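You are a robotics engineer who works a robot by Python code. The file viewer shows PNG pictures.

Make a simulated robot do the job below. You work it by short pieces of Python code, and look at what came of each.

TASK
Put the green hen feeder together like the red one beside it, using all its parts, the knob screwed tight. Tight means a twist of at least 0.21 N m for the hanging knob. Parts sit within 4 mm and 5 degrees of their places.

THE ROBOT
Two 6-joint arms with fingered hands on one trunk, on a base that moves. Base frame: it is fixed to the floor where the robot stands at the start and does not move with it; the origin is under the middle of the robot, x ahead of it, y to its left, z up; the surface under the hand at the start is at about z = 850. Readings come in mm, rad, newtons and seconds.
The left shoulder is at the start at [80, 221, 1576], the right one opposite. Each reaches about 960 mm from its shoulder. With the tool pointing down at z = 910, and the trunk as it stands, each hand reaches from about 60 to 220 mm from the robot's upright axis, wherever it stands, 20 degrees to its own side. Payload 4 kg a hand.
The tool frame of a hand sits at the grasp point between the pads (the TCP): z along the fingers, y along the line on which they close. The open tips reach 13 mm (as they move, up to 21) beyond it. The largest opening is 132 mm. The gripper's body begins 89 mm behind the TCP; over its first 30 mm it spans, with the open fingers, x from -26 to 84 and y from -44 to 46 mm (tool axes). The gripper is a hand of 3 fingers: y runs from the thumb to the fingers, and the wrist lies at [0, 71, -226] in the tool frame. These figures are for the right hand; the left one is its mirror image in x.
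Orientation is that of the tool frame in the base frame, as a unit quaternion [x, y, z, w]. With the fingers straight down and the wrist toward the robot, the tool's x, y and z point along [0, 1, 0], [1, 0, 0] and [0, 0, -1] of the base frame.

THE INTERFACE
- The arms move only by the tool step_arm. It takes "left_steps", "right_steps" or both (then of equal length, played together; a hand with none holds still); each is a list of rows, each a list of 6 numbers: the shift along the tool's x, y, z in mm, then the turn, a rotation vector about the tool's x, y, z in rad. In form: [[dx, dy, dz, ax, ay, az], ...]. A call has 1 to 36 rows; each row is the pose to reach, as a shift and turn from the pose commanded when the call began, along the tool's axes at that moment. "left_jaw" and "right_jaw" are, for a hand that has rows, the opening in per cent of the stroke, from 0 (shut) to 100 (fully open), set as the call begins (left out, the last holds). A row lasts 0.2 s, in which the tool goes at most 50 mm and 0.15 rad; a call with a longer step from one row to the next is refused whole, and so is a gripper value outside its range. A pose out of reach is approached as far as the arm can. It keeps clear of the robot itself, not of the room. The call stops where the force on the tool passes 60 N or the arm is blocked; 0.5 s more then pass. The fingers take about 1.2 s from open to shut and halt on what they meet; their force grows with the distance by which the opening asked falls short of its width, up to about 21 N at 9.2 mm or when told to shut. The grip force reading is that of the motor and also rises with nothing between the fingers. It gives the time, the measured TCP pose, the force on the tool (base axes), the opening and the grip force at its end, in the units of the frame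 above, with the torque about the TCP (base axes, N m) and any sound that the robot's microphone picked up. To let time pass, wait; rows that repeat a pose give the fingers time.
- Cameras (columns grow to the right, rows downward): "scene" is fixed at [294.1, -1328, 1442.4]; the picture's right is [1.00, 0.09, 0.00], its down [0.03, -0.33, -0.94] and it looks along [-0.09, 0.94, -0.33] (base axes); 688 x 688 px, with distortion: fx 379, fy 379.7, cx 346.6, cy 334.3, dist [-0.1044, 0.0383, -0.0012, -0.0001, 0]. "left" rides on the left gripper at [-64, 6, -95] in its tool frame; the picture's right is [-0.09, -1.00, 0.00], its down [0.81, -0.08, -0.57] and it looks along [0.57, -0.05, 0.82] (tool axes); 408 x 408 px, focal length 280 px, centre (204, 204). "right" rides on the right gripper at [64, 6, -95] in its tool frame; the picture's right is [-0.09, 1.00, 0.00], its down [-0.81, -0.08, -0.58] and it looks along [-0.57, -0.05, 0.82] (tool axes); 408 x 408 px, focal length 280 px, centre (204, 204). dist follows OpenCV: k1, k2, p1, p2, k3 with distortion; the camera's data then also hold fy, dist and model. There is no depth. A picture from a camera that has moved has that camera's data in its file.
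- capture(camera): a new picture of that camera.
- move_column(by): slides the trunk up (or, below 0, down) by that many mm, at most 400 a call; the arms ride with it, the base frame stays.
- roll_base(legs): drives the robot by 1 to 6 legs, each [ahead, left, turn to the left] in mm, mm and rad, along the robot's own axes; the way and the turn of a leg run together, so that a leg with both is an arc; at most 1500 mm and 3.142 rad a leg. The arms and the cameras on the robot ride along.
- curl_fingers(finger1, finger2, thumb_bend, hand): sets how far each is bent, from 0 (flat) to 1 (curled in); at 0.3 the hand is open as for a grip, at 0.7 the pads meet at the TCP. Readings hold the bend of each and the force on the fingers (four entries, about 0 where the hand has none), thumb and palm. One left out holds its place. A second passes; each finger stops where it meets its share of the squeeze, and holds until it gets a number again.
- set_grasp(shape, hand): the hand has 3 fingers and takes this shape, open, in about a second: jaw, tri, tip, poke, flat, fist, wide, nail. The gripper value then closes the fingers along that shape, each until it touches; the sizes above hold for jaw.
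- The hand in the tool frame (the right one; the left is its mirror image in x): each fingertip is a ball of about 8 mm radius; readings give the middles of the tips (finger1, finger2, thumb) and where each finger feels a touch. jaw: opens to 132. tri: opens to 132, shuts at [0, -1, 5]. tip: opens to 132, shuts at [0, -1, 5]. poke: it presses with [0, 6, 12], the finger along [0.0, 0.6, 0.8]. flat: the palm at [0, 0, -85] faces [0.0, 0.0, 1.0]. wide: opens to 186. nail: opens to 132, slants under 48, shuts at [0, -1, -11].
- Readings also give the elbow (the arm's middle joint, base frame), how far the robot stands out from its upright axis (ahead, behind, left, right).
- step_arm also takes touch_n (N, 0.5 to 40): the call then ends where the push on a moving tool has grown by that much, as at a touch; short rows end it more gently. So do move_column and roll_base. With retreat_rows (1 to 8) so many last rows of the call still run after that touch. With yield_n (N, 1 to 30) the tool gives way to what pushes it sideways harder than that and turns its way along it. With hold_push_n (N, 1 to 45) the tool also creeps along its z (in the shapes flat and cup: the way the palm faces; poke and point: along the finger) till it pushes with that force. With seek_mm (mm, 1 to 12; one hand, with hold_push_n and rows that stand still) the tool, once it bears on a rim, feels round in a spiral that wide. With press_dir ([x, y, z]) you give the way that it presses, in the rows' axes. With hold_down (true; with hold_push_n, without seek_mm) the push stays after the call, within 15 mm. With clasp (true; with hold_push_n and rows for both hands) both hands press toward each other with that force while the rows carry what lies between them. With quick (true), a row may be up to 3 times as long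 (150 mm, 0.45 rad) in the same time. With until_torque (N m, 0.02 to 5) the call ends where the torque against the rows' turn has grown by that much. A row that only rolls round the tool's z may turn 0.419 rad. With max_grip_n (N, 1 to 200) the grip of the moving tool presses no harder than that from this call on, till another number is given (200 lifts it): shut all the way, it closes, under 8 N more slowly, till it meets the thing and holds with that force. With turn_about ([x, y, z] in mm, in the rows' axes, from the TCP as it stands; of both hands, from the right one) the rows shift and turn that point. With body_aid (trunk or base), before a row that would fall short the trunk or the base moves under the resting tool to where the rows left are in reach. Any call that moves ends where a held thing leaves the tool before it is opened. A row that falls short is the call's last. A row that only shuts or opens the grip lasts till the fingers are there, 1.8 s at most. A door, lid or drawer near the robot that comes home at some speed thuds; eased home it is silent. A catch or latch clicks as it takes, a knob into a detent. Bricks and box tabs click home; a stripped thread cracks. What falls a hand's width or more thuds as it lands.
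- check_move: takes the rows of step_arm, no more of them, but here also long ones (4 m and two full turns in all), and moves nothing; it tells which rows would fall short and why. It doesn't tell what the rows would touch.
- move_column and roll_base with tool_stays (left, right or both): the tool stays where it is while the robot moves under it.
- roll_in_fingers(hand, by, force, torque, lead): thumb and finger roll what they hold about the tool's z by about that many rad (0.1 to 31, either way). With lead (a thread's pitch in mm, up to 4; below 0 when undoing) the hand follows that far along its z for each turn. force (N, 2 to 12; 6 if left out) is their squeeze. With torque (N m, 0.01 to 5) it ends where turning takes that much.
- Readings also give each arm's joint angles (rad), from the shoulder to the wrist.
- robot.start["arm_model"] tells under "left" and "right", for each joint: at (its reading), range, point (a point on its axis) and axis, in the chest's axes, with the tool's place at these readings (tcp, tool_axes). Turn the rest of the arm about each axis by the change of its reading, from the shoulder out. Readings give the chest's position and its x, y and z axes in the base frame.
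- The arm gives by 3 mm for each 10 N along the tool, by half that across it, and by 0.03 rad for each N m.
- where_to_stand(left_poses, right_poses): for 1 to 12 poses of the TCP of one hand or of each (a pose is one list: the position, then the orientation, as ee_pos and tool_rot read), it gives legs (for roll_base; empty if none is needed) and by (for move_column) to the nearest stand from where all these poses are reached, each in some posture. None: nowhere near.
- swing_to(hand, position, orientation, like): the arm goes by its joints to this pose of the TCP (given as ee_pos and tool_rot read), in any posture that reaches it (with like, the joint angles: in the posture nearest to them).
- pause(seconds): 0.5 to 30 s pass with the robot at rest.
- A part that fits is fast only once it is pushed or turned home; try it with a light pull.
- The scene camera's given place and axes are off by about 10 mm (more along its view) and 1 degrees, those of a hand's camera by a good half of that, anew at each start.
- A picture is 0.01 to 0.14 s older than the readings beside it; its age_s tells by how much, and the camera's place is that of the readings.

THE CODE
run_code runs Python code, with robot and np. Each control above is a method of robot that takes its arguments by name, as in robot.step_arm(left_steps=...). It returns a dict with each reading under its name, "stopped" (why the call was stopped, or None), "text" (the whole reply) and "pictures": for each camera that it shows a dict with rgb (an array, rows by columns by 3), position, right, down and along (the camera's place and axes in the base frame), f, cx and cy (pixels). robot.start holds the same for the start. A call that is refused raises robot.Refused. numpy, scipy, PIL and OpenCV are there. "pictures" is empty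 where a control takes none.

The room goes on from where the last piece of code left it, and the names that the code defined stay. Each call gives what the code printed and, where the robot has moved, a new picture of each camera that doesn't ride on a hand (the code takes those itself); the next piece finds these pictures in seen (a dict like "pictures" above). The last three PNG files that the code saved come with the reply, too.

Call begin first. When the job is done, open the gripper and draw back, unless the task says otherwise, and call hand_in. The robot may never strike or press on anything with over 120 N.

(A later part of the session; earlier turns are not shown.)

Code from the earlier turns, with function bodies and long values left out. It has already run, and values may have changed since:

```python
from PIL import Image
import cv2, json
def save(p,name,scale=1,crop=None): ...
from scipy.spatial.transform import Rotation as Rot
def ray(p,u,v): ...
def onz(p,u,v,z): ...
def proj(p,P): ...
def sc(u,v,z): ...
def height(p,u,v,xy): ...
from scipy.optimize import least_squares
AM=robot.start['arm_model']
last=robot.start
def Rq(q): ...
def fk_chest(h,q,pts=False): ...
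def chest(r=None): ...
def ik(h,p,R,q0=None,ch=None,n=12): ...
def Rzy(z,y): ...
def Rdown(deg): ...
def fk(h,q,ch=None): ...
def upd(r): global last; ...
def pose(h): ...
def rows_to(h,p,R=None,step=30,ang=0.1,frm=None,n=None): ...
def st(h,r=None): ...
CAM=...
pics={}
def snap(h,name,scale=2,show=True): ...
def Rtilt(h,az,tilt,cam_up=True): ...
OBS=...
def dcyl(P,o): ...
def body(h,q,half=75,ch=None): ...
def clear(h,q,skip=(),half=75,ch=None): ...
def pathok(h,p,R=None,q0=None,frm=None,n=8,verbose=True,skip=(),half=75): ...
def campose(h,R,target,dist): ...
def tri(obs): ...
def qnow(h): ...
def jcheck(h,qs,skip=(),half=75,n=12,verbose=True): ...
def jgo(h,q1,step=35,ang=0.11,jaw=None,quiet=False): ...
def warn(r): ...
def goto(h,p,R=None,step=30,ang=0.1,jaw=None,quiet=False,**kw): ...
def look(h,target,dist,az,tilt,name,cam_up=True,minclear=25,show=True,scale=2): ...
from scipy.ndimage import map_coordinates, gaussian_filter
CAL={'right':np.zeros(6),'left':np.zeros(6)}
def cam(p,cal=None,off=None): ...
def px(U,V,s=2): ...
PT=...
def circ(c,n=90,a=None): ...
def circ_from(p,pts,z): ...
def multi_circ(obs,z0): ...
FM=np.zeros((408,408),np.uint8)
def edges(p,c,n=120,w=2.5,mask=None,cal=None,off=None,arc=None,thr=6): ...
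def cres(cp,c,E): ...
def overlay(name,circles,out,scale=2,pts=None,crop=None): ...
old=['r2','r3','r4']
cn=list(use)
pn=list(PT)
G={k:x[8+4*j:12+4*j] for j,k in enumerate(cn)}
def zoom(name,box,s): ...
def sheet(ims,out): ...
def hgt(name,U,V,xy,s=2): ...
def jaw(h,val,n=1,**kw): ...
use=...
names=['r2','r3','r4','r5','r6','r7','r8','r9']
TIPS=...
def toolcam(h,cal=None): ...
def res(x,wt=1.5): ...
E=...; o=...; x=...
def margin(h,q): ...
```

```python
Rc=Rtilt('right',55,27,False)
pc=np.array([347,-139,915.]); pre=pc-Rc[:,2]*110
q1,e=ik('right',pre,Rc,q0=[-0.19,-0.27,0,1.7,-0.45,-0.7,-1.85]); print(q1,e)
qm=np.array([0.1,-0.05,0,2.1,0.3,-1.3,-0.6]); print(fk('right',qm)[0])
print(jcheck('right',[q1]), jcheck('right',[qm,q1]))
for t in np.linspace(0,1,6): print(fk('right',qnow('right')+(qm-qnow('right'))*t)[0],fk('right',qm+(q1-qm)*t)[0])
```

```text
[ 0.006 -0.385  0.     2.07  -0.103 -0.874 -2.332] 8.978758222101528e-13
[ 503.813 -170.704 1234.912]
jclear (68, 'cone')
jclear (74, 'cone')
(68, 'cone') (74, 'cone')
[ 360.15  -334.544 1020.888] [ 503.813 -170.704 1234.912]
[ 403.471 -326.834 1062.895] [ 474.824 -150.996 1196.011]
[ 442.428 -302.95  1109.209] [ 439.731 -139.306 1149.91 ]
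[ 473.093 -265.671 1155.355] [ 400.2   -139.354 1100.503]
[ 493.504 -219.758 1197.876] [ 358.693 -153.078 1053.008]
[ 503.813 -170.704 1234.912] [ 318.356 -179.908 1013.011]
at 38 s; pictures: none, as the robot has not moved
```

```python
pre=pc+np.array([0,0,90.])
q1,e=ik('right',pre,Rc,q0=q1); print(q1,e)
jgo('right',qm); jgo('right',q1)
goto('right',pre,Rc)
snap('right','r10');
```

```text
[-0.147 -0.299  0.     1.983 -0.243 -0.899 -2.138] 6.513706712343655e-10
right t 42.8 pos [ 504.3 -167.3 1234.5] z [ 0.896  0.436 -0.083] y [0.004 0.18  0.984] F [-0.3, 0.2, -0.2] T [0.0, 0.02, -0.02] w 131.5 gf 0.0 stop None
  q [ 0.093 -0.051  0.     2.1    0.297 -1.297 -0.593] want [ 0.1  -0.05  0.    2.1   0.3  -1.3  -0.6 ]
right t 46.9 pos [ 348.2 -138.3 1003.8] z [ 0.254  0.367 -0.895] y [-0.82   0.572  0.002] F [-0.4, 0.3, 0.5] T [-0.01, -0.01, 0.02] w 131.5 gf 0.2 stop None
  q [-0.147 -0.295  0.     1.972 -0.248 -0.894 -2.138] want [-0.147 -0.299  0.     1.983 -0.243 -0.899 -2.138]
right t 47.7 pos [ 345.5 -138.9 1005.3] z [ 0.262  0.373 -0.89 ] y [-0.819  0.573 -0.001] F [-1.1, 0.0, 0.1] T [-0.01, 0.03, 0.03] w 131.5 gf 0.0 stop None
at 48 s; pictures: scene, r10.png
```

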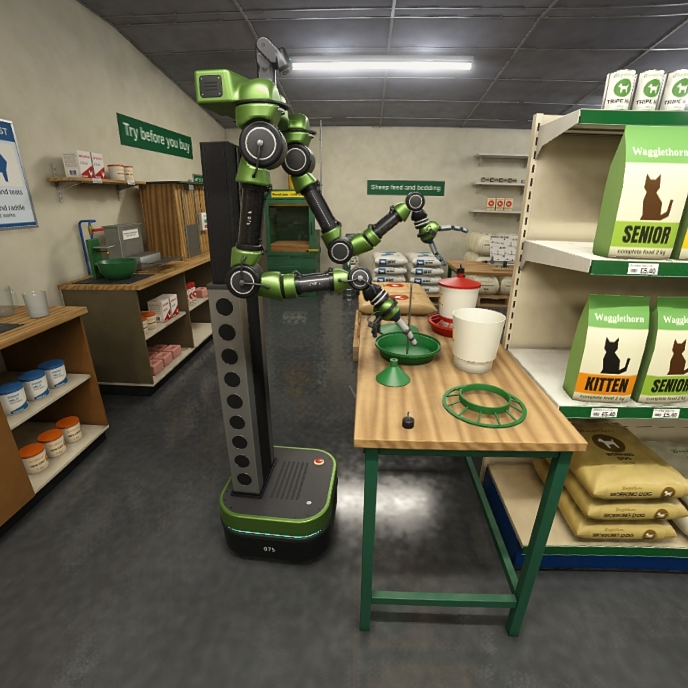

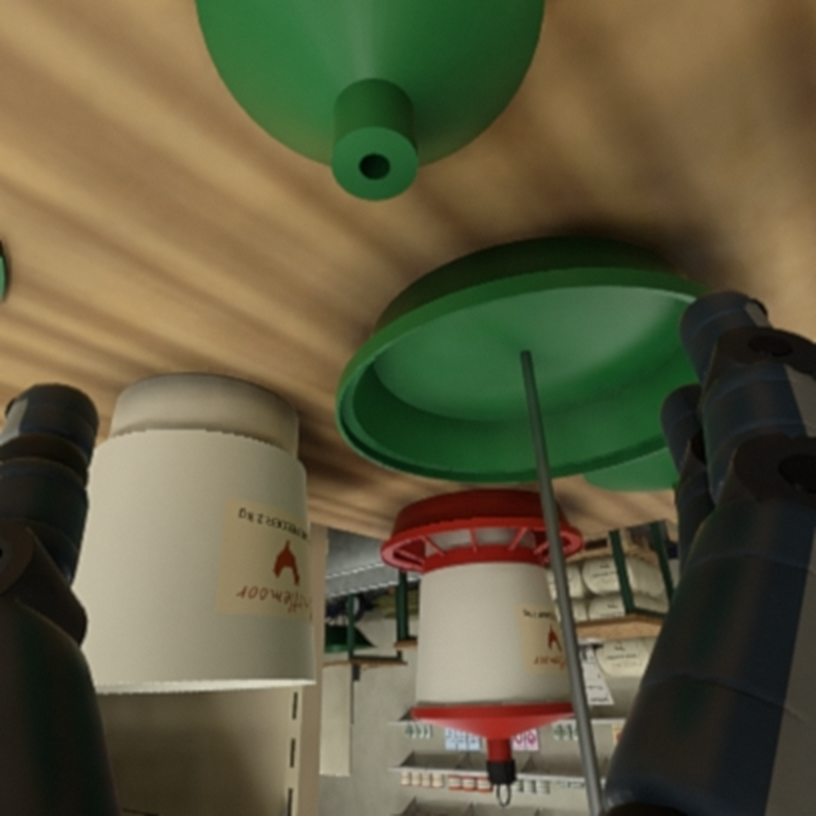

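```python
PT['conehole']['r10']=(374.5,166); PT['rodbase']['r10']=(525,352)
names.append('r10'); use['panrim'].append('r10'); use['conebase'].append('r10')
print(proj(cam(pics['r10']),[x[28:31],x[31:34]])*2+.5)
def runBA(wt=2,its=2):
    global x,E,o
    for it in range(its):
        o=least_squares(res,x,loss='soft_l1',x_scale='jac',args=(wt,)); x=o.x
        E={(k,n):edges(pics[n],x[8+4*cn.index(k):12+4*cn.index(k)],n=50,w=1.8,mask=FM,cal=x[:6],off=x[6:8] if n in old else None) for k in cn for n in use[k]}
    o=least_squares(res,x,loss='soft_l1',x_scale='jac',args=(wt,)); x=o.x
    print(wt,'rms',np.sqrt(np.mean(o.fun**2)),x[:8],'tips',o.fun[-12:]*wt)
    for j,k in enumerate(cn): print(k,x[8+4*j:12+4*j]); G[k]=x[8+4*j:12+4*j].copy()
    for j,k in enumerate(pn): i=8+4*len(cn)+3*j; print(k,x[i:i+3]); G[k]=x[i:i+3].copy()
    CAL['right']=x[:6].copy()
runBA()
overlay('r10',[G[k] for k in cn],'o1.png',pts=[G[k] for k in pn])
Image.fromarray(pics['r10']['rgb']).crop((180,235,310,408)).rotate(180).resize((780,1038),Image.BICUBIC).save('z1.png')
```

```text
[[368.439 179.277]
 [519.894 356.962]]
2 rms 0.5827192647585727 [ 5.828 -4.106 -9.488 -0.01   0.009 -0.009 -0.123 -0.442] tips [-0.306 -1.934 -0.807 -4.085 -0.451 -1.72  -0.686 -4.821 -2.632 -5.487 -3.285 -3.608]
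conebase [ 346.794 -138.258  853.453   59.638]
panrim [407.298  84.992 901.019 127.59 ]
grille [ 619.842 -292.099  854.094  125.347]
hoprim [ 648.118   -2.502 1049.686   92.214]
lid [382.597 357.308 861.053  95.596]
conehole [ 346.677 -138.496  922.953]
rodbase [407.487  84.336 853.482]
rodtop [ 407.965   85.493 1138.193]
lidhole [382.513 357.905 903.157]
at 48 s; pictures: o1.png, z1.png
```

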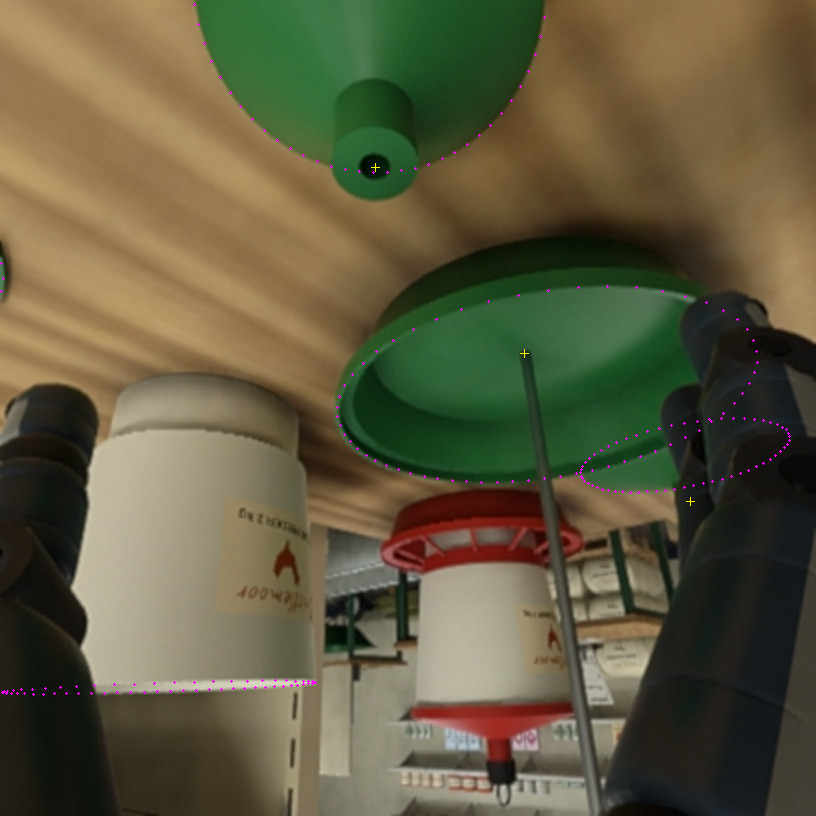

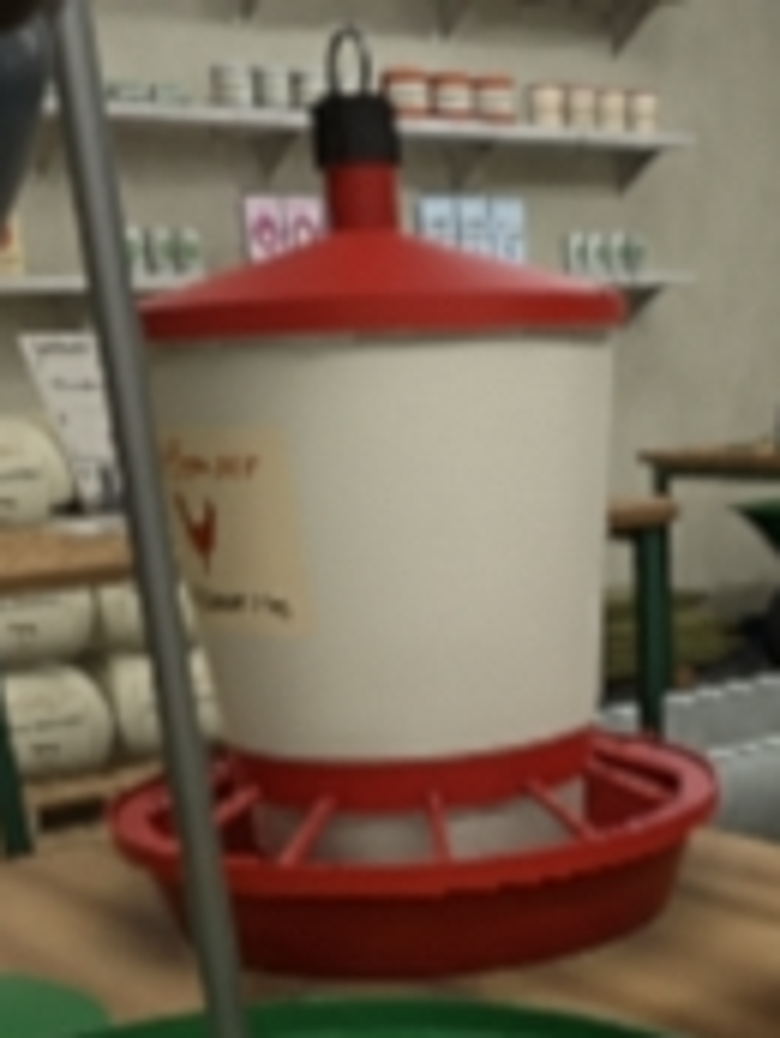

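```python
tipc=np.array([346.7,-138.4,915.2]); pg=tipc-Rc@np.array([0,-1.0,4.5])
goto('right',pg+[0,0,25],Rc,step=15,jaw=42)
goto('right',pg,Rc,step=6,touch_n=4)
p=snap('right','r11',show=False)
ft=np.array(last['right_fingertips']); P,R=pose('right'); print(P+ft@R.T)
overlay('r11',[G['conebase'],[346.7,-138.4,923,13],[346.7,-138.4,905,13]],'o1.png',pts=P+ft@R.T)
```

```text
right t 49.3 pos [ 344.  -139.8  943.2] z [ 0.262  0.373 -0.89 ] y [-0.819  0.573 -0.001] F [0.5, -0.4, 0.4] T [0.02, 0.01, -0.02] w 55.2 gf 0.1 stop None
right t 50.8 pos [ 345.3 -139.1  922. ] z [ 0.262  0.373 -0.89 ] y [-0.819  0.573 -0.001] F [0.3, 0.5, -0.2] T [0.04, -0.01, -0.04] w 55.9 gf 0.1 stop None
[[ 311.112 -124.828  911.527]
 [ 323.619 -108.163  922.64 ]
 [ 376.554 -158.626  917.836]]
at 51 s; pictures: scene, o1.png
```

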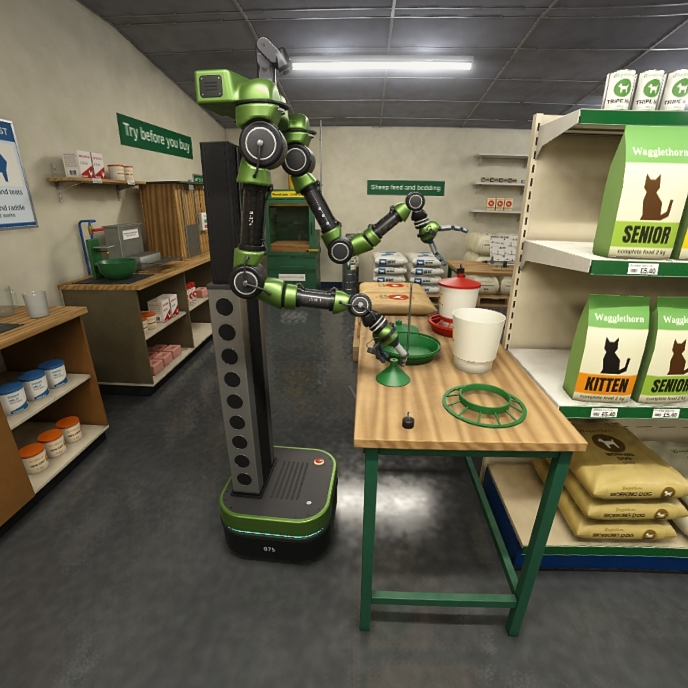

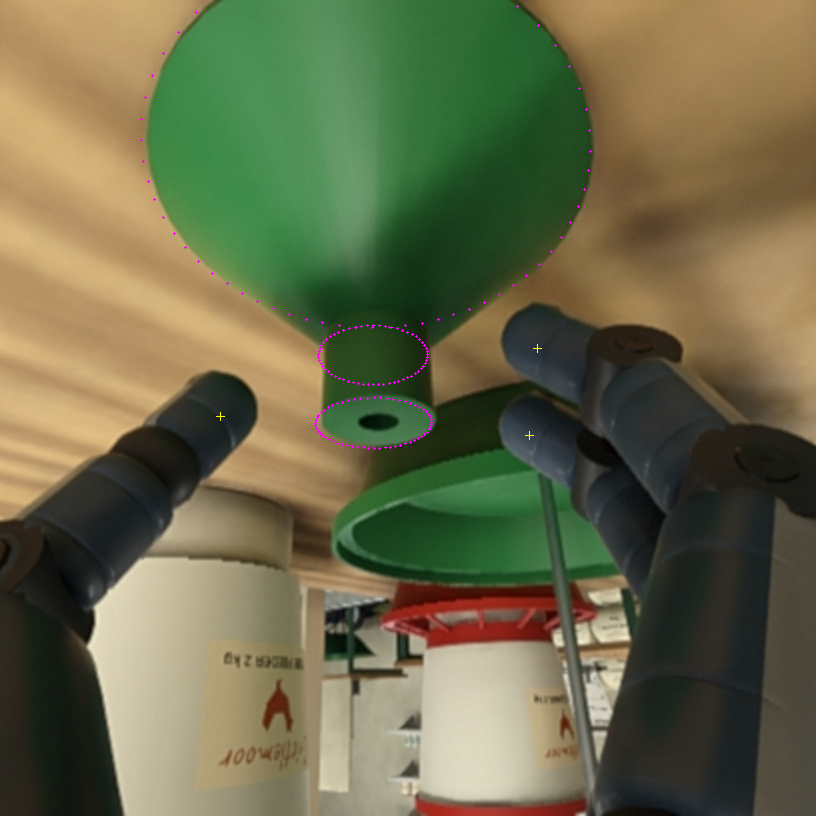

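```python
def rel(h,d,step=10,**kw):
    p,R=pose(h); return goto(h,p+np.array(d,float),R,step=step,**kw)
rel('right',[0,0,-3],step=3)
jaw('right',0,n=2,max_grip_n=10)
st('right'); snap('right','r12')
rel('right',[0,0,20],step=5)
jaw('right',0,n=3)
snap('right','r13');
```

```text
right t 51.4 pos [ 346.  -139.5  919. ] z [ 0.262  0.373 -0.89 ] y [-0.819  0.573 -0.001] F [0.5, -0.2, -0.3] T [-0.02, 0.0, -0.02] w 55.9 gf 0.1 stop None
  >> left_mean force: [0.06, 0.08, -0.1]
  >> right_mean force: [0.0, -0.1, 0.19]
  >> right_touch: [[6.7, 10.9, 7.8], [-7.8, 13.5, 3.7], [0.5, -10.7, 3.2]]
right w 19.0 gf 6.8 tips [[12.1, 15.1, 5.1], [-12.2, 18.0, 4.4], [0.0, -18.2, 4.0]] ff [3.3, 3.8, 0.1, 0.1, 6.9, 0.1] bend [0.66, 0.64, 0.64]
right t 53.6 pos [ 346.1 -139.5  919. ] z [ 0.262  0.373 -0.89 ] y [-0.819  0.573 -0.001] F [0.0, 0.8, 0.2] T [-0.01, -0.03, 0.02] w 19.0 gf 6.8 stop None
  >> right_touch: [[6.3, 11.4, 7.1], [-8.0, 13.8, 2.9], [0.2, -11.6, 4.2]]
right t 55.0 pos [ 345.7 -139.8  939.2] z [ 0.262  0.373 -0.89 ] y [-0.819  0.573 -0.001] F [0.0, -0.9, -0.2] T [0.02, 0.01, -0.02] w 19.2 gf 6.8 stop None
  >> left_mean force: [-0.11, 0.19, 0.01]
  >> right_mean force: [0.0, -0.19, -0.25]
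  >> right_touch: [[6.6, 10.7, 7.6], [-7.4, 13.3, 3.0], [0.0, -10.4, 4.2]]
right w 19.2 gf 7.1 tips [[12.1, 15.1, 5.1], [-12.2, 18.0, 4.4], [0.0, -18.2, 4.0]] ff [2.5, 3.7, 0.0, 0.1, 6.3, 0.0] bend [0.66, 0.64, 0.64]
at 56 s; pictures: scene, r12.png, r13.png
```

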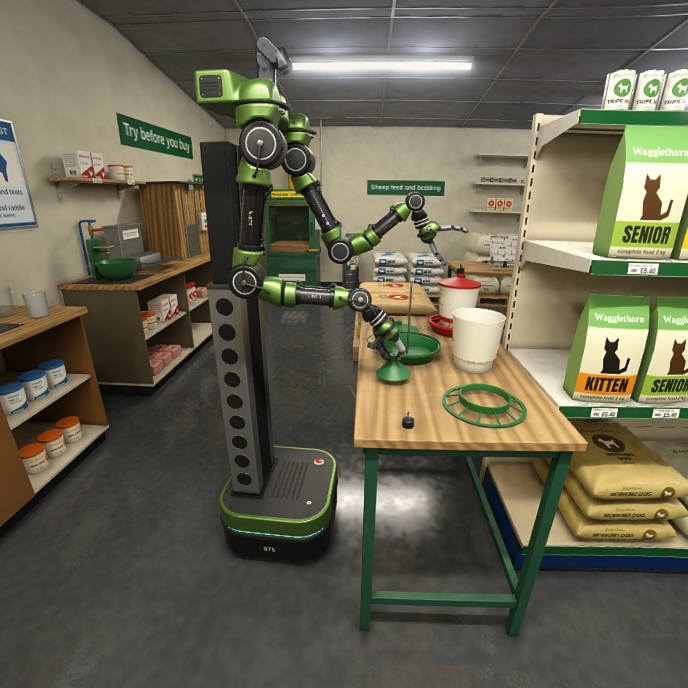

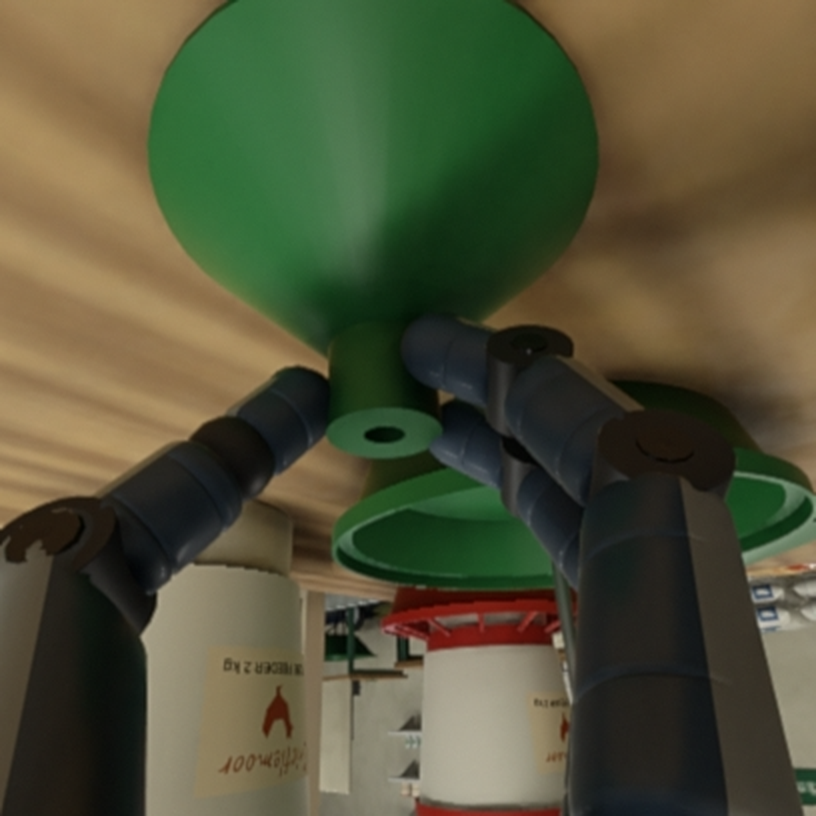

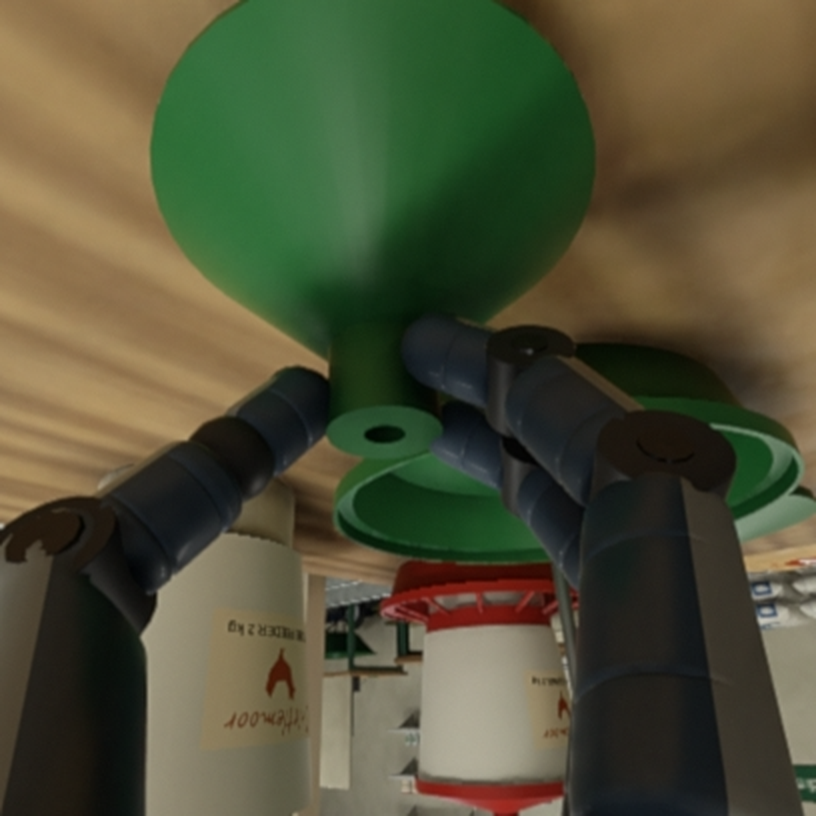

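```python
def circ3(c,n,r,a):
    n=np.array(n,float); n/=np.linalg.norm(n); e1=np.cross([0,1,0],n); e1/=np.linalg.norm(e1); e2=np.cross(n,e1)
    return np.array(c)+r*(np.outer(np.cos(a),e1)+np.outer(np.sin(a),e2))
AA=np.linspace(0,2*np.pi,720,endpoint=False)
def cdist(cp,P3,E):
    ok=(P3-cp['position'])@cp['along']>10
    uv=proj(cp,P3); tg=np.roll(uv,-1,0)-np.roll(uv,1,0); tg/=np.linalg.norm(tg,axis=1)[:,None]
    d=np.linalg.norm(E[:,None]-uv[None],axis=2)+1e6*(~ok)[None]; i=d.argmin(1); df=E-uv[i]
    return df[:,0]*tg[i,1]-df[:,1]*tg[i,0]
def snapedge(p,pts,nr,w=2.0):
    im=gaussian_filter(p['rgb'].astype(float),(0.5,0.5,0)); s=np.arange(-w-0.5,w+0.51,0.1); out=[]
    for (u,v),nn in zip(pts,nr):
        pr=np.stack([map_coordinates(im[:,:,k],[v+s*nn[1],u+s*nn[0]],order=1,mode='nearest') for k in range(3)],1)
        g=gaussian_filter(np.linalg.norm(pr[10:]-pr[:-10],axis=1),2); i=g.argmax()
        if 1<i<len(g)-2 and g[i]>5: out.append(np.array([u,v])+s[i+5]*nn)
    return np.array(out).reshape(-1,2)
def edges3(p,P3,keep,w=2.0,stride=10):
    cp=cam(p); uv=proj(cp,P3); tg=np.roll(uv,-1,0)-np.roll(uv,1,0); tg/=np.linalg.norm(tg,axis=1)[:,None]; nr=np.c_[tg[:,1],-tg[:,0]]
    fr=(P3-cp['position'])@cp['along']>10
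    i=[k for k in range(0,len(uv),stride) if fr[k] and 3<uv[k,0]<404 and 3<uv[k,1]<404 and keep(*uv[k])]
    return snapedge(p,uv[i],nr[i],w)
def axis(t): n=np.array([t[0],t[1],1.]); return n/np.linalg.norm(n)
def fit_cone(name,hole,t0,c0):
    p=pics[name]; cp=cam(p); y=np.r_[c0,t0]
    for w in [6,3,2]:
        n=axis(y[3:]); Eb=edges3(p,circ3(y[:3]-69.5*n,n,59.6,AA),lambda u,v:v<125,w)
        Et=edges3(p,circ3(y[:3],n,13,AA),lambda u,v:170<u<212,min(w,3),20)
        def f(y):
            n=axis(y[3:]); return np.r_[cdist(cp,circ3(y[:3]-69.5*n,n,59.6,AA),Eb),cdist(cp,circ3(y[:3],n,13,AA),Et)*0.7,(proj(cp,y[:3])[0]-px(*hole))*3]
        o=least_squares(f,y,loss='soft_l1',f_scale=0.5,diff_step=None,x_scale=[1,1,1,.01,.01]); y=o.x
    print(name,'top',y[:3],'tilt deg',np.degrees(y[3:]),'rms',np.sqrt(np.mean(o.fun**2)),len(Eb),len(Et),'tool',p['tR'].T@(y[:3]-p['tp']))
    return y
y=fit_cone('r11',(378,421),[0,0],[346.7,-138.4,923])
y=fit_cone('r12',(385,433),[0,0],[346.7,-138.4,923])
y=fit_cone('r13',(385,433),[0,0],[346.7,-138.4,943])
```

```text
r11 top [ 345.862 -137.846  922.305] tilt deg [-0.315 -0.396] rms 0.35549548638868755 30 19 tool [-1.34   0.258  0.344]
r12 top [ 344.285 -138.674  922.612] tilt deg [-1.184 -0.486] rms 0.43773357910892813 30 18 tool [-1.323  1.959 -3.382]
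r13 top [ 344.809 -138.698  942.782] tilt deg [-2.138 -1.561] rms 0.5264484958495462 30 18 tool [-1.987  1.278 -2.895]
at 56 s; pictures: none, as the robot has not moved
```

```python
del OBS['cone']
print(qnow('left'),pose('left')[0])
for az,tilt in [(-90,65),(-70,65),(-55,65),(-45,65)]:
    R=Rtilt('left',az,tilt,False); p=campose('left',R,[408,85,1150],290)
    print(az,p,[(s.round(2),clear('left',s)) for s in ik('left',p,R,n=6)])
for az,tilt in [(-45,60),(-20,50)]:
    R=Rtilt('left',az,tilt,True); p=campose('left',R,[400,250,880],420)
    print(az,p,[(s.round(2),clear('left',s)) for s in ik('left',p,R,n=6)])
```

```text
[ 0.016  0.354  0.     1.923  0.005 -1.895 -0.016] [ 580.4  227.8 1261.3]
-90 [ 399.499  257.261 1118.536] [(array([ 0.58,  0.15,  0.  ,  1.54, -1.92,  1.46, -0.12]), (116, 'red2'))]
-70 [ 341.095  243.964 1118.536] [(array([ 0.67, -0.19,  0.  ,  1.91, -1.99,  1.23,  0.01]), (165, 'rod'))]
-55 [ 302.231  221.231 1118.536] [(array([ 0.66, -0.47,  0.  ,  2.12, -2.05,  0.96,  0.07]), (165, 'rod'))]
-45 [ 280.182  200.795 1118.536] [(array([ 0.55, -0.65,  0.  ,  2.22, -2.12,  0.66,  0.15]), (165, 'rod')), (array([ 0.55, -0.65,  0.  ,  2.22,  1.02, -0.66, -2.99]), (165, 'rod'))]
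-45 [ 319.883  351.333 1156.639] []
-20 [ 331.537  290.884 1174.716] []
at 56 s; pictures: none, as the robot has not moved
```

```python
for tg,az,tilt,d in [([420,260,880],0,45,450),([420,260,880],-10,50,450),([450,230,880],-20,45,450),([420,230,880],15,55,450)]:
    R=Rtilt('left',az,tilt,True); p=campose('left',R,tg,d)
    q,e=ik('left',p,R,q0=[0,-0.1,0,2.2,-0.9,-1.7,-1.0]); print(az,tilt,p,q,e,jcheck('left',[q],verbose=False))
```

```text
0 45 [ 362.363  276.502 1209.91 ] [ 0.488 -0.172  0.     2.371  0.986 -1.747  1.21 ] 1.0817133512422727e-10 (125, 'rod')
-10 50 [ 338.003  291.215 1203.631] [ 0.667 -0.19   0.     2.318  1.165 -1.913  0.956] 4.52327169473207e-12 (127, 'red2')
-20 45 [ 401.483  265.22  1209.91 ] [ 0.489  0.043  0.     2.145  1.147 -1.991  1.058] 1.849308039616712e-13 (113, 'rod')
15 55 [ 305.565  216.422 1194.889] [ 0.117 -0.624  0.     2.527  0.697 -1.011  1.252] 1.928338163801419e-11 (64, 'rod')
at 56 s; pictures: none, as the robot has not moved
```

```python
jgo('left',[0.488,-0.172,0,2.371,0.986,-1.747,1.21])
snap('left','l2')
look('left',[450,260,900],400,-15,68,'l3');
```

```text
>> right_touch: [[6.7, 10.8, 6.8], [-7.9, 13.6, 2.8], [-0.3, -10.6, 4.8]]
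left t 59.4 pos [ 364.3  277.  1210. ] z [ 0.705 -0.002 -0.709] y [ 0.001  1.    -0.002] F [-0.3, 0.2, 1.1] T [-0.05, -0.03, -0.03] w 132.0 gf 0.0 stop None
  q [ 0.487 -0.168  0.     2.365  0.986 -1.745  1.211] want [ 0.488 -0.172  0.     2.371  0.986 -1.747  1.21 ]
path err 0.0 jump 0.12 clear (129, 'rod') q [ 0.944 -0.307  0.     2.038  1.319 -1.968  0.311]
  >> right_touch: [[7.0, 11.3, 7.2], [-7.8, 14.7, 2.7], [0.1, -10.7, 3.9]]
left t 61.0 pos [ 305.5  314.8 1141.2] z [ 0.897 -0.238 -0.371] y [0.257 0.966 0.002] F [0.0, 0.5, -0.3] T [0.0, 0.01, 0.02] w 132.0 gf 0.0 stop None
at 61 s; pictures: scene, l2.png, l3.png
```

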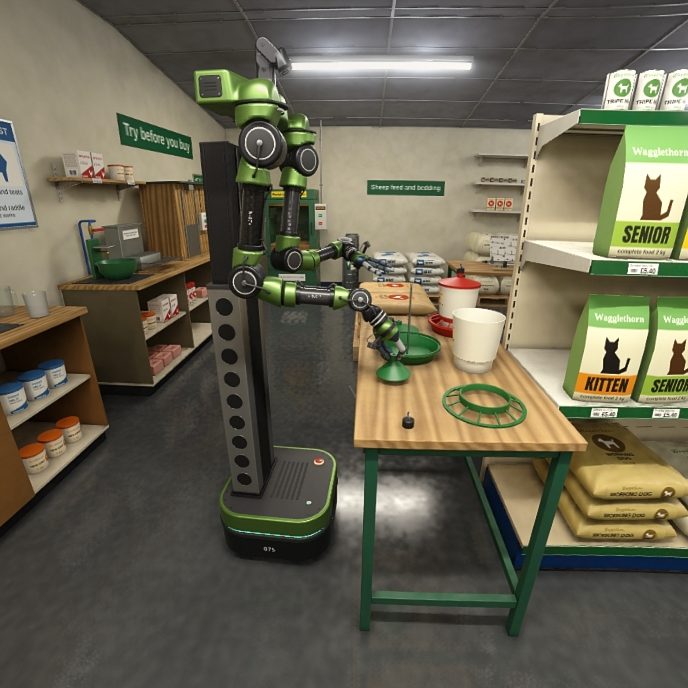

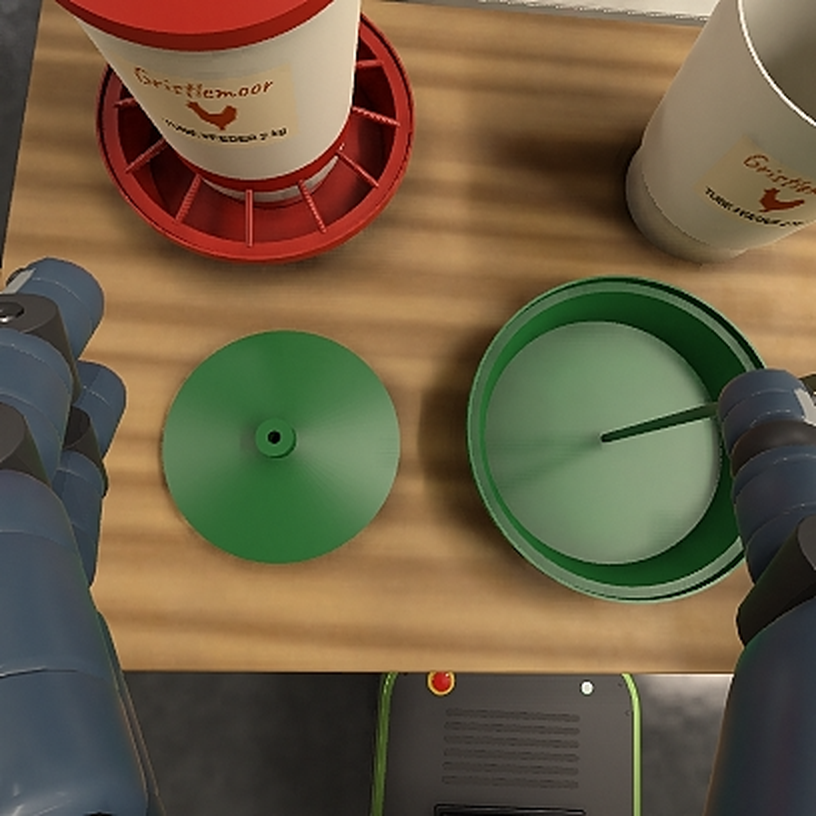

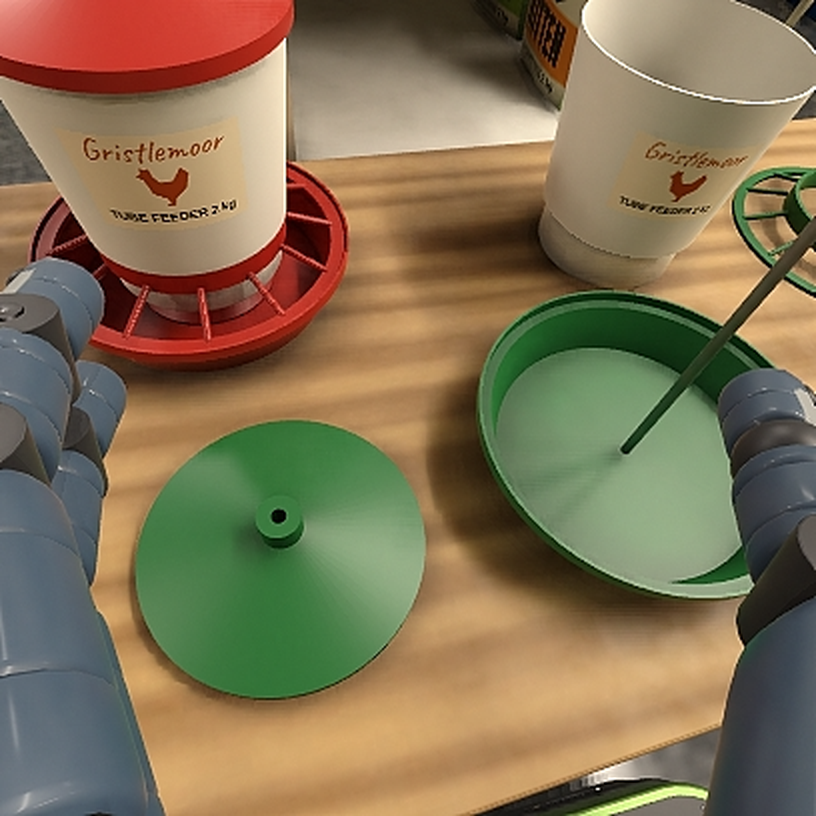

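```python
def warn(r):
    for l in r['text'].split('\n'):
        k=l.split(':')[0]
        if k in robot.start or 'joints allow' in l or k.endswith('_touch') or k.endswith('mean force'): continue
        print('  >>',l)
FML=np.zeros((408,408),np.uint8)
cv2.fillPoly(FML,[np.array([(0,260),(70,245),(115,290),(140,390),(110,620),(175,816),(0,816)])//2,np.array([(816,360),(740,355),(705,400),(725,640),(695,816),(816,816)])//2],1)
LP={'l2':{'lidhole':(274,437),'rodbase':(604,438)},'l3':{'lidhole':(279,516),'rodbase':(626,449)}}
LE={('lid','l2'):[(285,330),(400,443),(280,563),(163,450)],('lid','l3'):[(293,420),(425,545),(270,697),(136,572)],('panrim','l2'):[(620,276),(468,425),(640,602)],('panrim','l3'):[(595,292),(478,405)],('hoprim','l3'):[(581,20),(755,102)],('hoprim','l2'):[(740,5),(812,122)]}
LE={k:np.array([px(*uv) for uv in v]) for k,v in LE.items()}
LT=[([0,-75.5,3.4],px(766,416)),([-12,73.1,4.8],px(57,304)),([12.3,73.5,4.8],px(85,402))]
def resL(c):
    r=[c[:3]/5,c[3:]/0.01]
    for n,d in LP.items():
        for k,uv in d.items(): r.append((proj(cam(pics[n],c),G[k])[0]-px(*uv))/0.7)
    for (k,n),e in LE.items():
        if len(e): r.append(cres(cam(pics[n],c),G[k],e)/0.7*min(1,np.sqrt(6/len(e))))
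    r.append((proj(toolcam('left',c),[t[0] for t in LT])-np.array([t[1] for t in LT])).ravel()/3)
    return np.concatenate(r)
c=np.zeros(6)
for it in range(2):
    o=least_squares(resL,c,loss='soft_l1',x_scale='jac'); c=o.x; print(c,np.sqrt(np.mean(o.fun**2)),o.fun[-6:]*3)
    LE={(k,n):edges(pics[n],G[k],n=50,w=1.5,mask=FML,cal=c) for k,n in LE}
CAL['left']=c.copy()
def viewik(h,cpos,target,q0=None,wreg=0.02):
    m=AM[h]; idx=[0,1,3,4,5,6]; q0=qnow(h) if q0 is None else np.array(q0,float)
    lo=np.array([m['range'][i][0] for i in idx])+0.08; hi=np.array([m['range'][i][1] for i in idx])-0.08; lo[1]=-0.33
    c,a=CAM[h]; a=a/np.linalg.norm(a)
    def full(x): q=np.zeros(7); q[idx]=x; return q
    def res(x):
        p,R=fk(h,full(x)); cp=p+R@c; d=np.array(target)-cp; d/=np.linalg.norm(d)
        return np.r_[(cp-cpos)/200,(R@a-d)*2,(x-q0[idx])*wreg]
    o=least_squares(res,np.clip(q0[idx],lo+1e-3,hi-1e-3),bounds=(lo,hi)); q=full(o.x)
    p,R=fk(h,q); print('q',q,'campos err',(p+R@c-cpos).round(),'dir err',np.linalg.norm(o.fun[3:6])/2,'tcp',p.round()); return q
for cpos in [[330,340,1095],[400,350,1095],[260,300,1095]]:
    q=viewik('left',np.array(cpos,float),[408,85,1160],q0=[0.6,0.1,0,1.6,1.2,-1.4,2.2]); jcheck('left',[q])
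```

```text
[-4.586 -1.492  0.455 -0.011  0.014 -0.001] 0.8617156217296328 [-0.39  -0.588 -3.258 -1.166 -3.022  1.416]
[-4.147 -1.494  0.325 -0.01   0.014 -0.001] 0.4614137573349424 [-1.561 -0.516 -4.192 -0.912 -3.861  1.599]
q [ 0.646 -0.232  0.     1.799  1.606 -1.085  2.552] campos err [ 0.  0. -0.] dir err 5.9645298898547984e-05 tcp [ 364.  233. 1121.]
jclear (110, 'lid')
q [ 0.598  0.023  0.     1.536  1.624 -1.299  2.532] campos err [0. 0. 0.] dir err 4.3593586446639806e-05 tcp [ 404.  238. 1121.]
jclear (104, 'lid')
q [ 0.649 -0.33   0.     1.913  1.39  -1.023  2.922] campos err [ 25.  18. -11.] dir err 0.019425196559147737 tcp [ 335.  219. 1115.]
jclear (103, 'lid')
at 61 s; pictures: none, as the robot has not moved
```

```python
q=viewik('left',np.array([340,350,1095.]),[408,85,1160],q0=[0.6,0.1,0,1.6,1.2,-1.4,2.2])
jgo('left',q)
# level the cone
n=axis(y[3:]); rv=np.cross(n,[0,0,1]); P,R=pose('right'); Rc2=Rot.from_rotvec(rv*0.8).as_matrix()@R
print(np.degrees(np.arccos(-Rc2[2,2])))
pathok('right',[350,-110,1225],Rc2,half=45)
goto('right',[350,-110,1225],Rc2,step=20)
pathok('right',[395,50,1228],Rc2,half=45)
goto('right',[395,50,1228],Rc2,step=20)
snap('right','r14'); snap('left','l4');
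```

```text
q [ 0.662 -0.183  0.     1.753  1.609 -1.144  2.543] campos err [ 0.  0. -0.] dir err 5.208582645628279e-05 tcp [ 369.  242. 1120.]
left t 66.2 pos [ 366.4  242.6 1120.4] z [ 0.435 -0.839 -0.328] y [-0.856 -0.273 -0.438] F [-0.2, 0.2, 0.2] T [-0.02, 0.02, -0.01] w 132.0 gf 0.0 stop None
  q [ 0.665 -0.187  0.     1.758  1.606 -1.15   2.55 ] want [ 0.662 -0.183  0.     1.753  1.609 -1.144  2.543]
25.12086106668031
path err 0.0 jump 0.13 clear (93, 'pan') q [-0.256 -0.022  0.     2.435 -0.276 -1.657 -2.246]
right t 69.9 pos [ 350.6 -109.5 1225.6] z [ 0.234  0.354 -0.905] y [-0.818  0.575  0.013] F [0.6, -0.4, 0.4] T [0.02, 0.0, -0.01] w 19.3 gf 6.6 stop None
path err 0.0 jump 0.06 clear (84, 'rod') q [-0.627  0.239  0.     2.108 -0.519 -1.696 -1.984]
right t 72.9 pos [ 397.2   51.2 1226.2] z [ 0.231  0.353 -0.907] y [-0.819  0.574  0.015] F [0.6, 0.7, -0.6] T [-0.02, -0.02, 0.01] w 19.3 gf 7.2 stop None
at 73 s; pictures: scene, r14.png, l4.png
```

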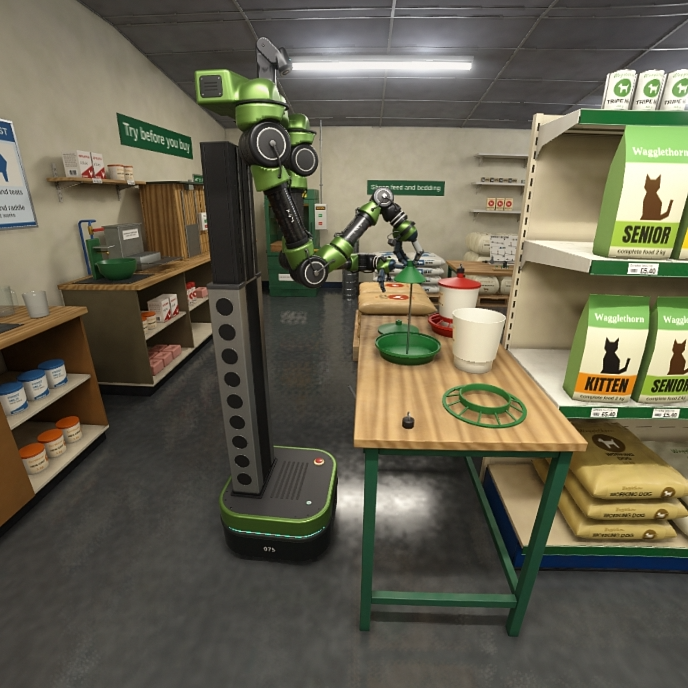

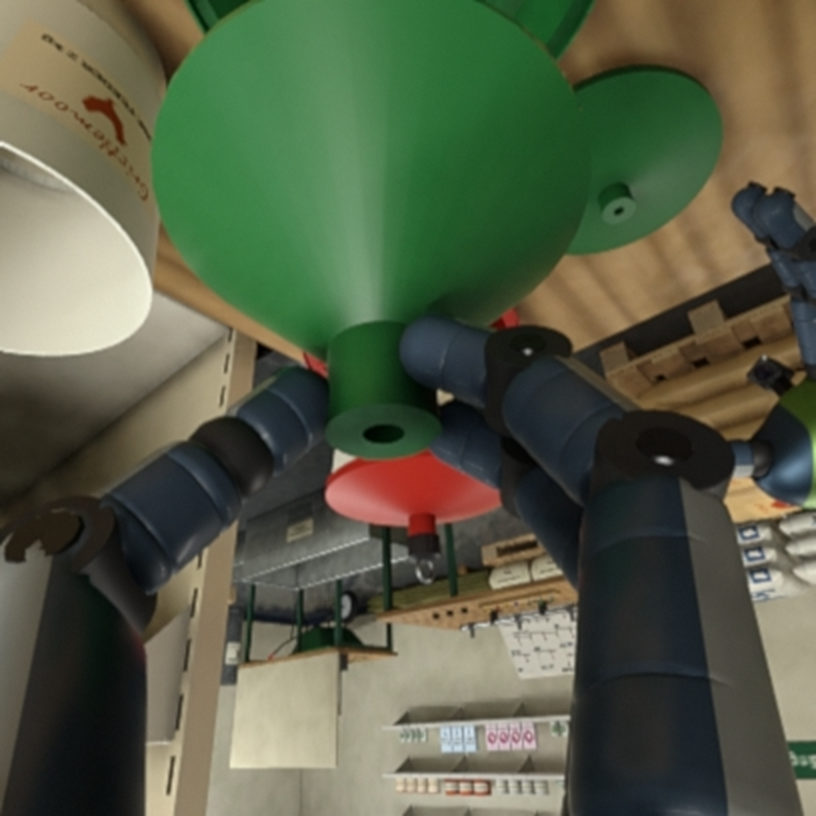

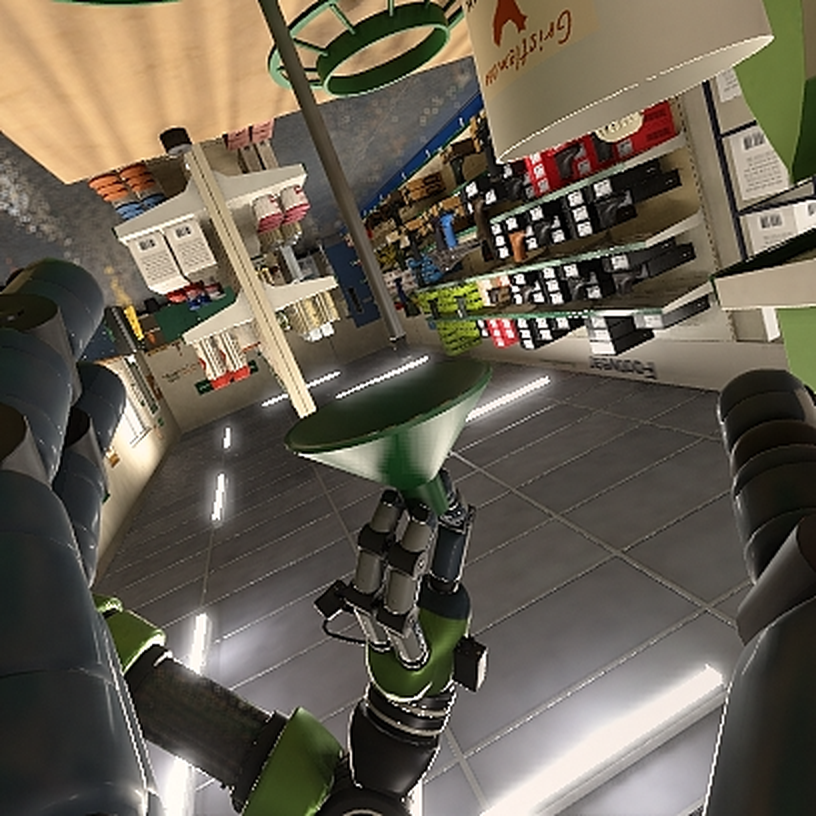

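```python
P,R=pose('right'); tl=np.array([-1.99,1.28,-2.9])
y=fit_cone('r14',(383,432),[0,0],P+R@tl)
n=axis(y[3:])
def draw(name,curves,out,scale=2,crop=None,rot=0,pts=None):
    p=pics[name]; im=cv2.resize(np.ascontiguousarray(p['rgb']),None,fx=scale,fy=scale,interpolation=cv2.INTER_CUBIC); cp=cam(p)
    for C in curves:
        C=np.array(C,float); C=C[(C-cp['position'])@cp['along']>10]
        if not len(C): continue
        for u,v in proj(cp,C):
            if abs(u)<2000 and abs(v)<2000: cv2.circle(im,(int(round((u+.5)*scale-.5)),int(round((v+.5)*scale-.5))),1,(255,0,255),-1)
    if pts is not None:
        for u,v in proj(cp,pts): cv2.drawMarker(im,(int(round((u+.5)*scale-.5)),int(round((v+.5)*scale-.5))),(255,255,0),cv2.MARKER_CROSS,11,1)
    I=Image.fromarray(im)
    if crop: I=I.crop([int(x*scale) for x in crop])
    if rot: I=I.rotate(rot)
    I.save(out); return I
rodl=np.array([G['rodbase']+(G['rodtop']-G['rodbase'])*t for t in np.linspace(0,1,40)])
draw('l4',[circ3(y[:3]-69.5*n,n,59.6,AA[::12]),rodl,[y[:3]+np.array([0,0,k]) for k in range(0,215,5)]],'o1.png',scale=4,crop=(110,100,300,408),pts=[G['rodtop']]+[P+R@np.array(v) for v in [(64,6,-95),(0,0,-85),(-45,0,-125)]]);
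```

```text
r14 top [ 397.274   52.988 1230.316] tilt deg [-1.118 -1.175] rms 0.6567304026580137 24 19 tool [-3.094  1.028 -3.084]
at 73 s; pictures: o1.png
```

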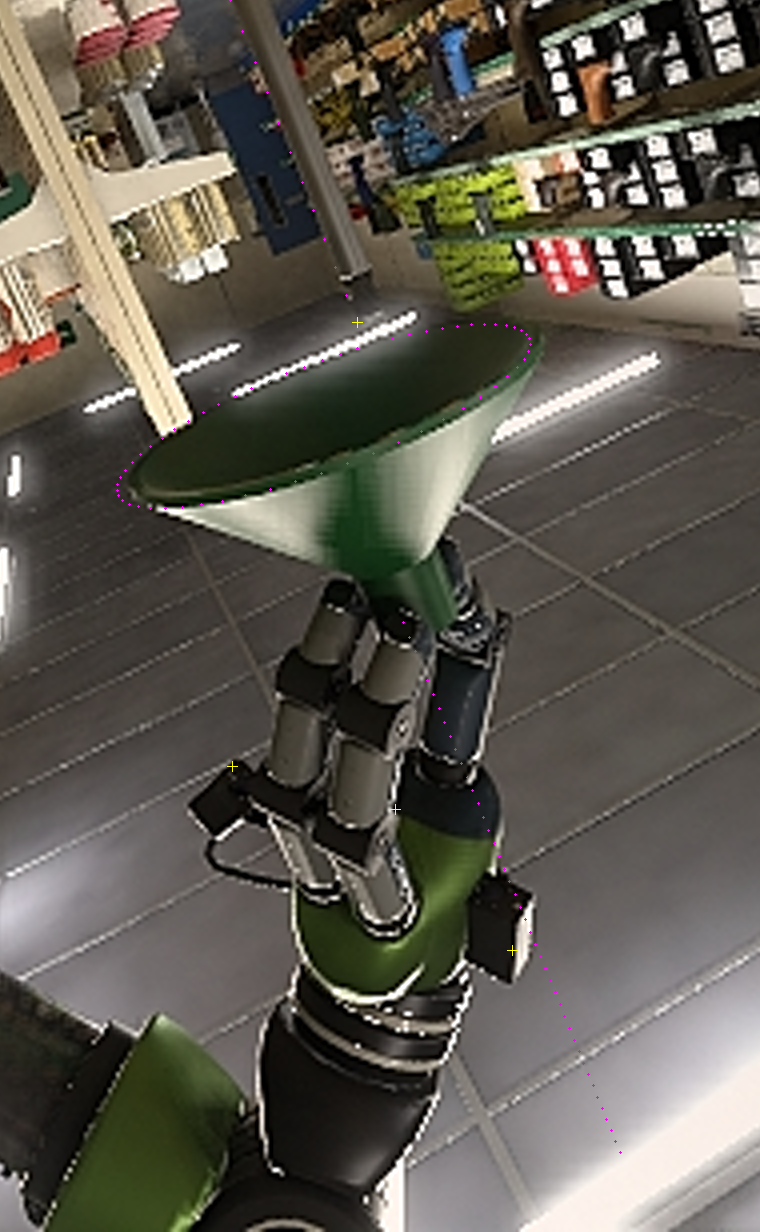

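```python
rodxy=np.array([407.7,85.0])
hole=y[:3]-12*n
rel('right',[rodxy[0]-hole[0],rodxy[1]-hole[1],-20],step=12)
snap('right','r15',show=False); P,R=pose('right')
y=fit_cone('r15',(383,432),y[3:],P+R@tl); n=axis(y[3:]); hole=y[:3]-12*n
rel('right',[rodxy[0]-hole[0],rodxy[1]-hole[1],1170-y[2]],step=10)
snap('right','r16',show=False); snap('left','l5',show=False); P,R=pose('right')
y=fit_cone('r16',(383,432),y[3:],P+R@tl); n=axis(y[3:])
draw('l5',[circ3(y[:3]-69.5*n,n,59.6,AA[::12]),rodl],'o1.png',scale=4,crop=(80,50,300,330),pts=[G['rodtop']]);
```

```text
right t 74.3 pos [ 405.    82.2 1206.1] z [ 0.231  0.353 -0.907] y [-0.819  0.574  0.015] F [0.7, 0.5, -0.3] T [-0.01, 0.01, 0.01] w 19.3 gf 7.0 stop None
r15 top [ 404.608   83.595 1210.049] tilt deg [-1.577 -1.53 ] rms 0.6088586779830462 24 18 tool [-2.488  1.181 -3.179]
right t 75.8 pos [ 408.    82.5 1165.7] z [ 0.231  0.353 -0.907] y [-0.819  0.574  0.015] F [0.3, 0.1, -1.3] T [0.0, 0.0, -0.05] w 19.3 gf 7.1 stop None
r16 top [ 408.656   84.627 1169.388] tilt deg [-1.469 -1.404] rms 0.6129357887909986 25 19 tool [-3.47   0.74  -2.443]
at 76 s; pictures: scene, o1.png
```

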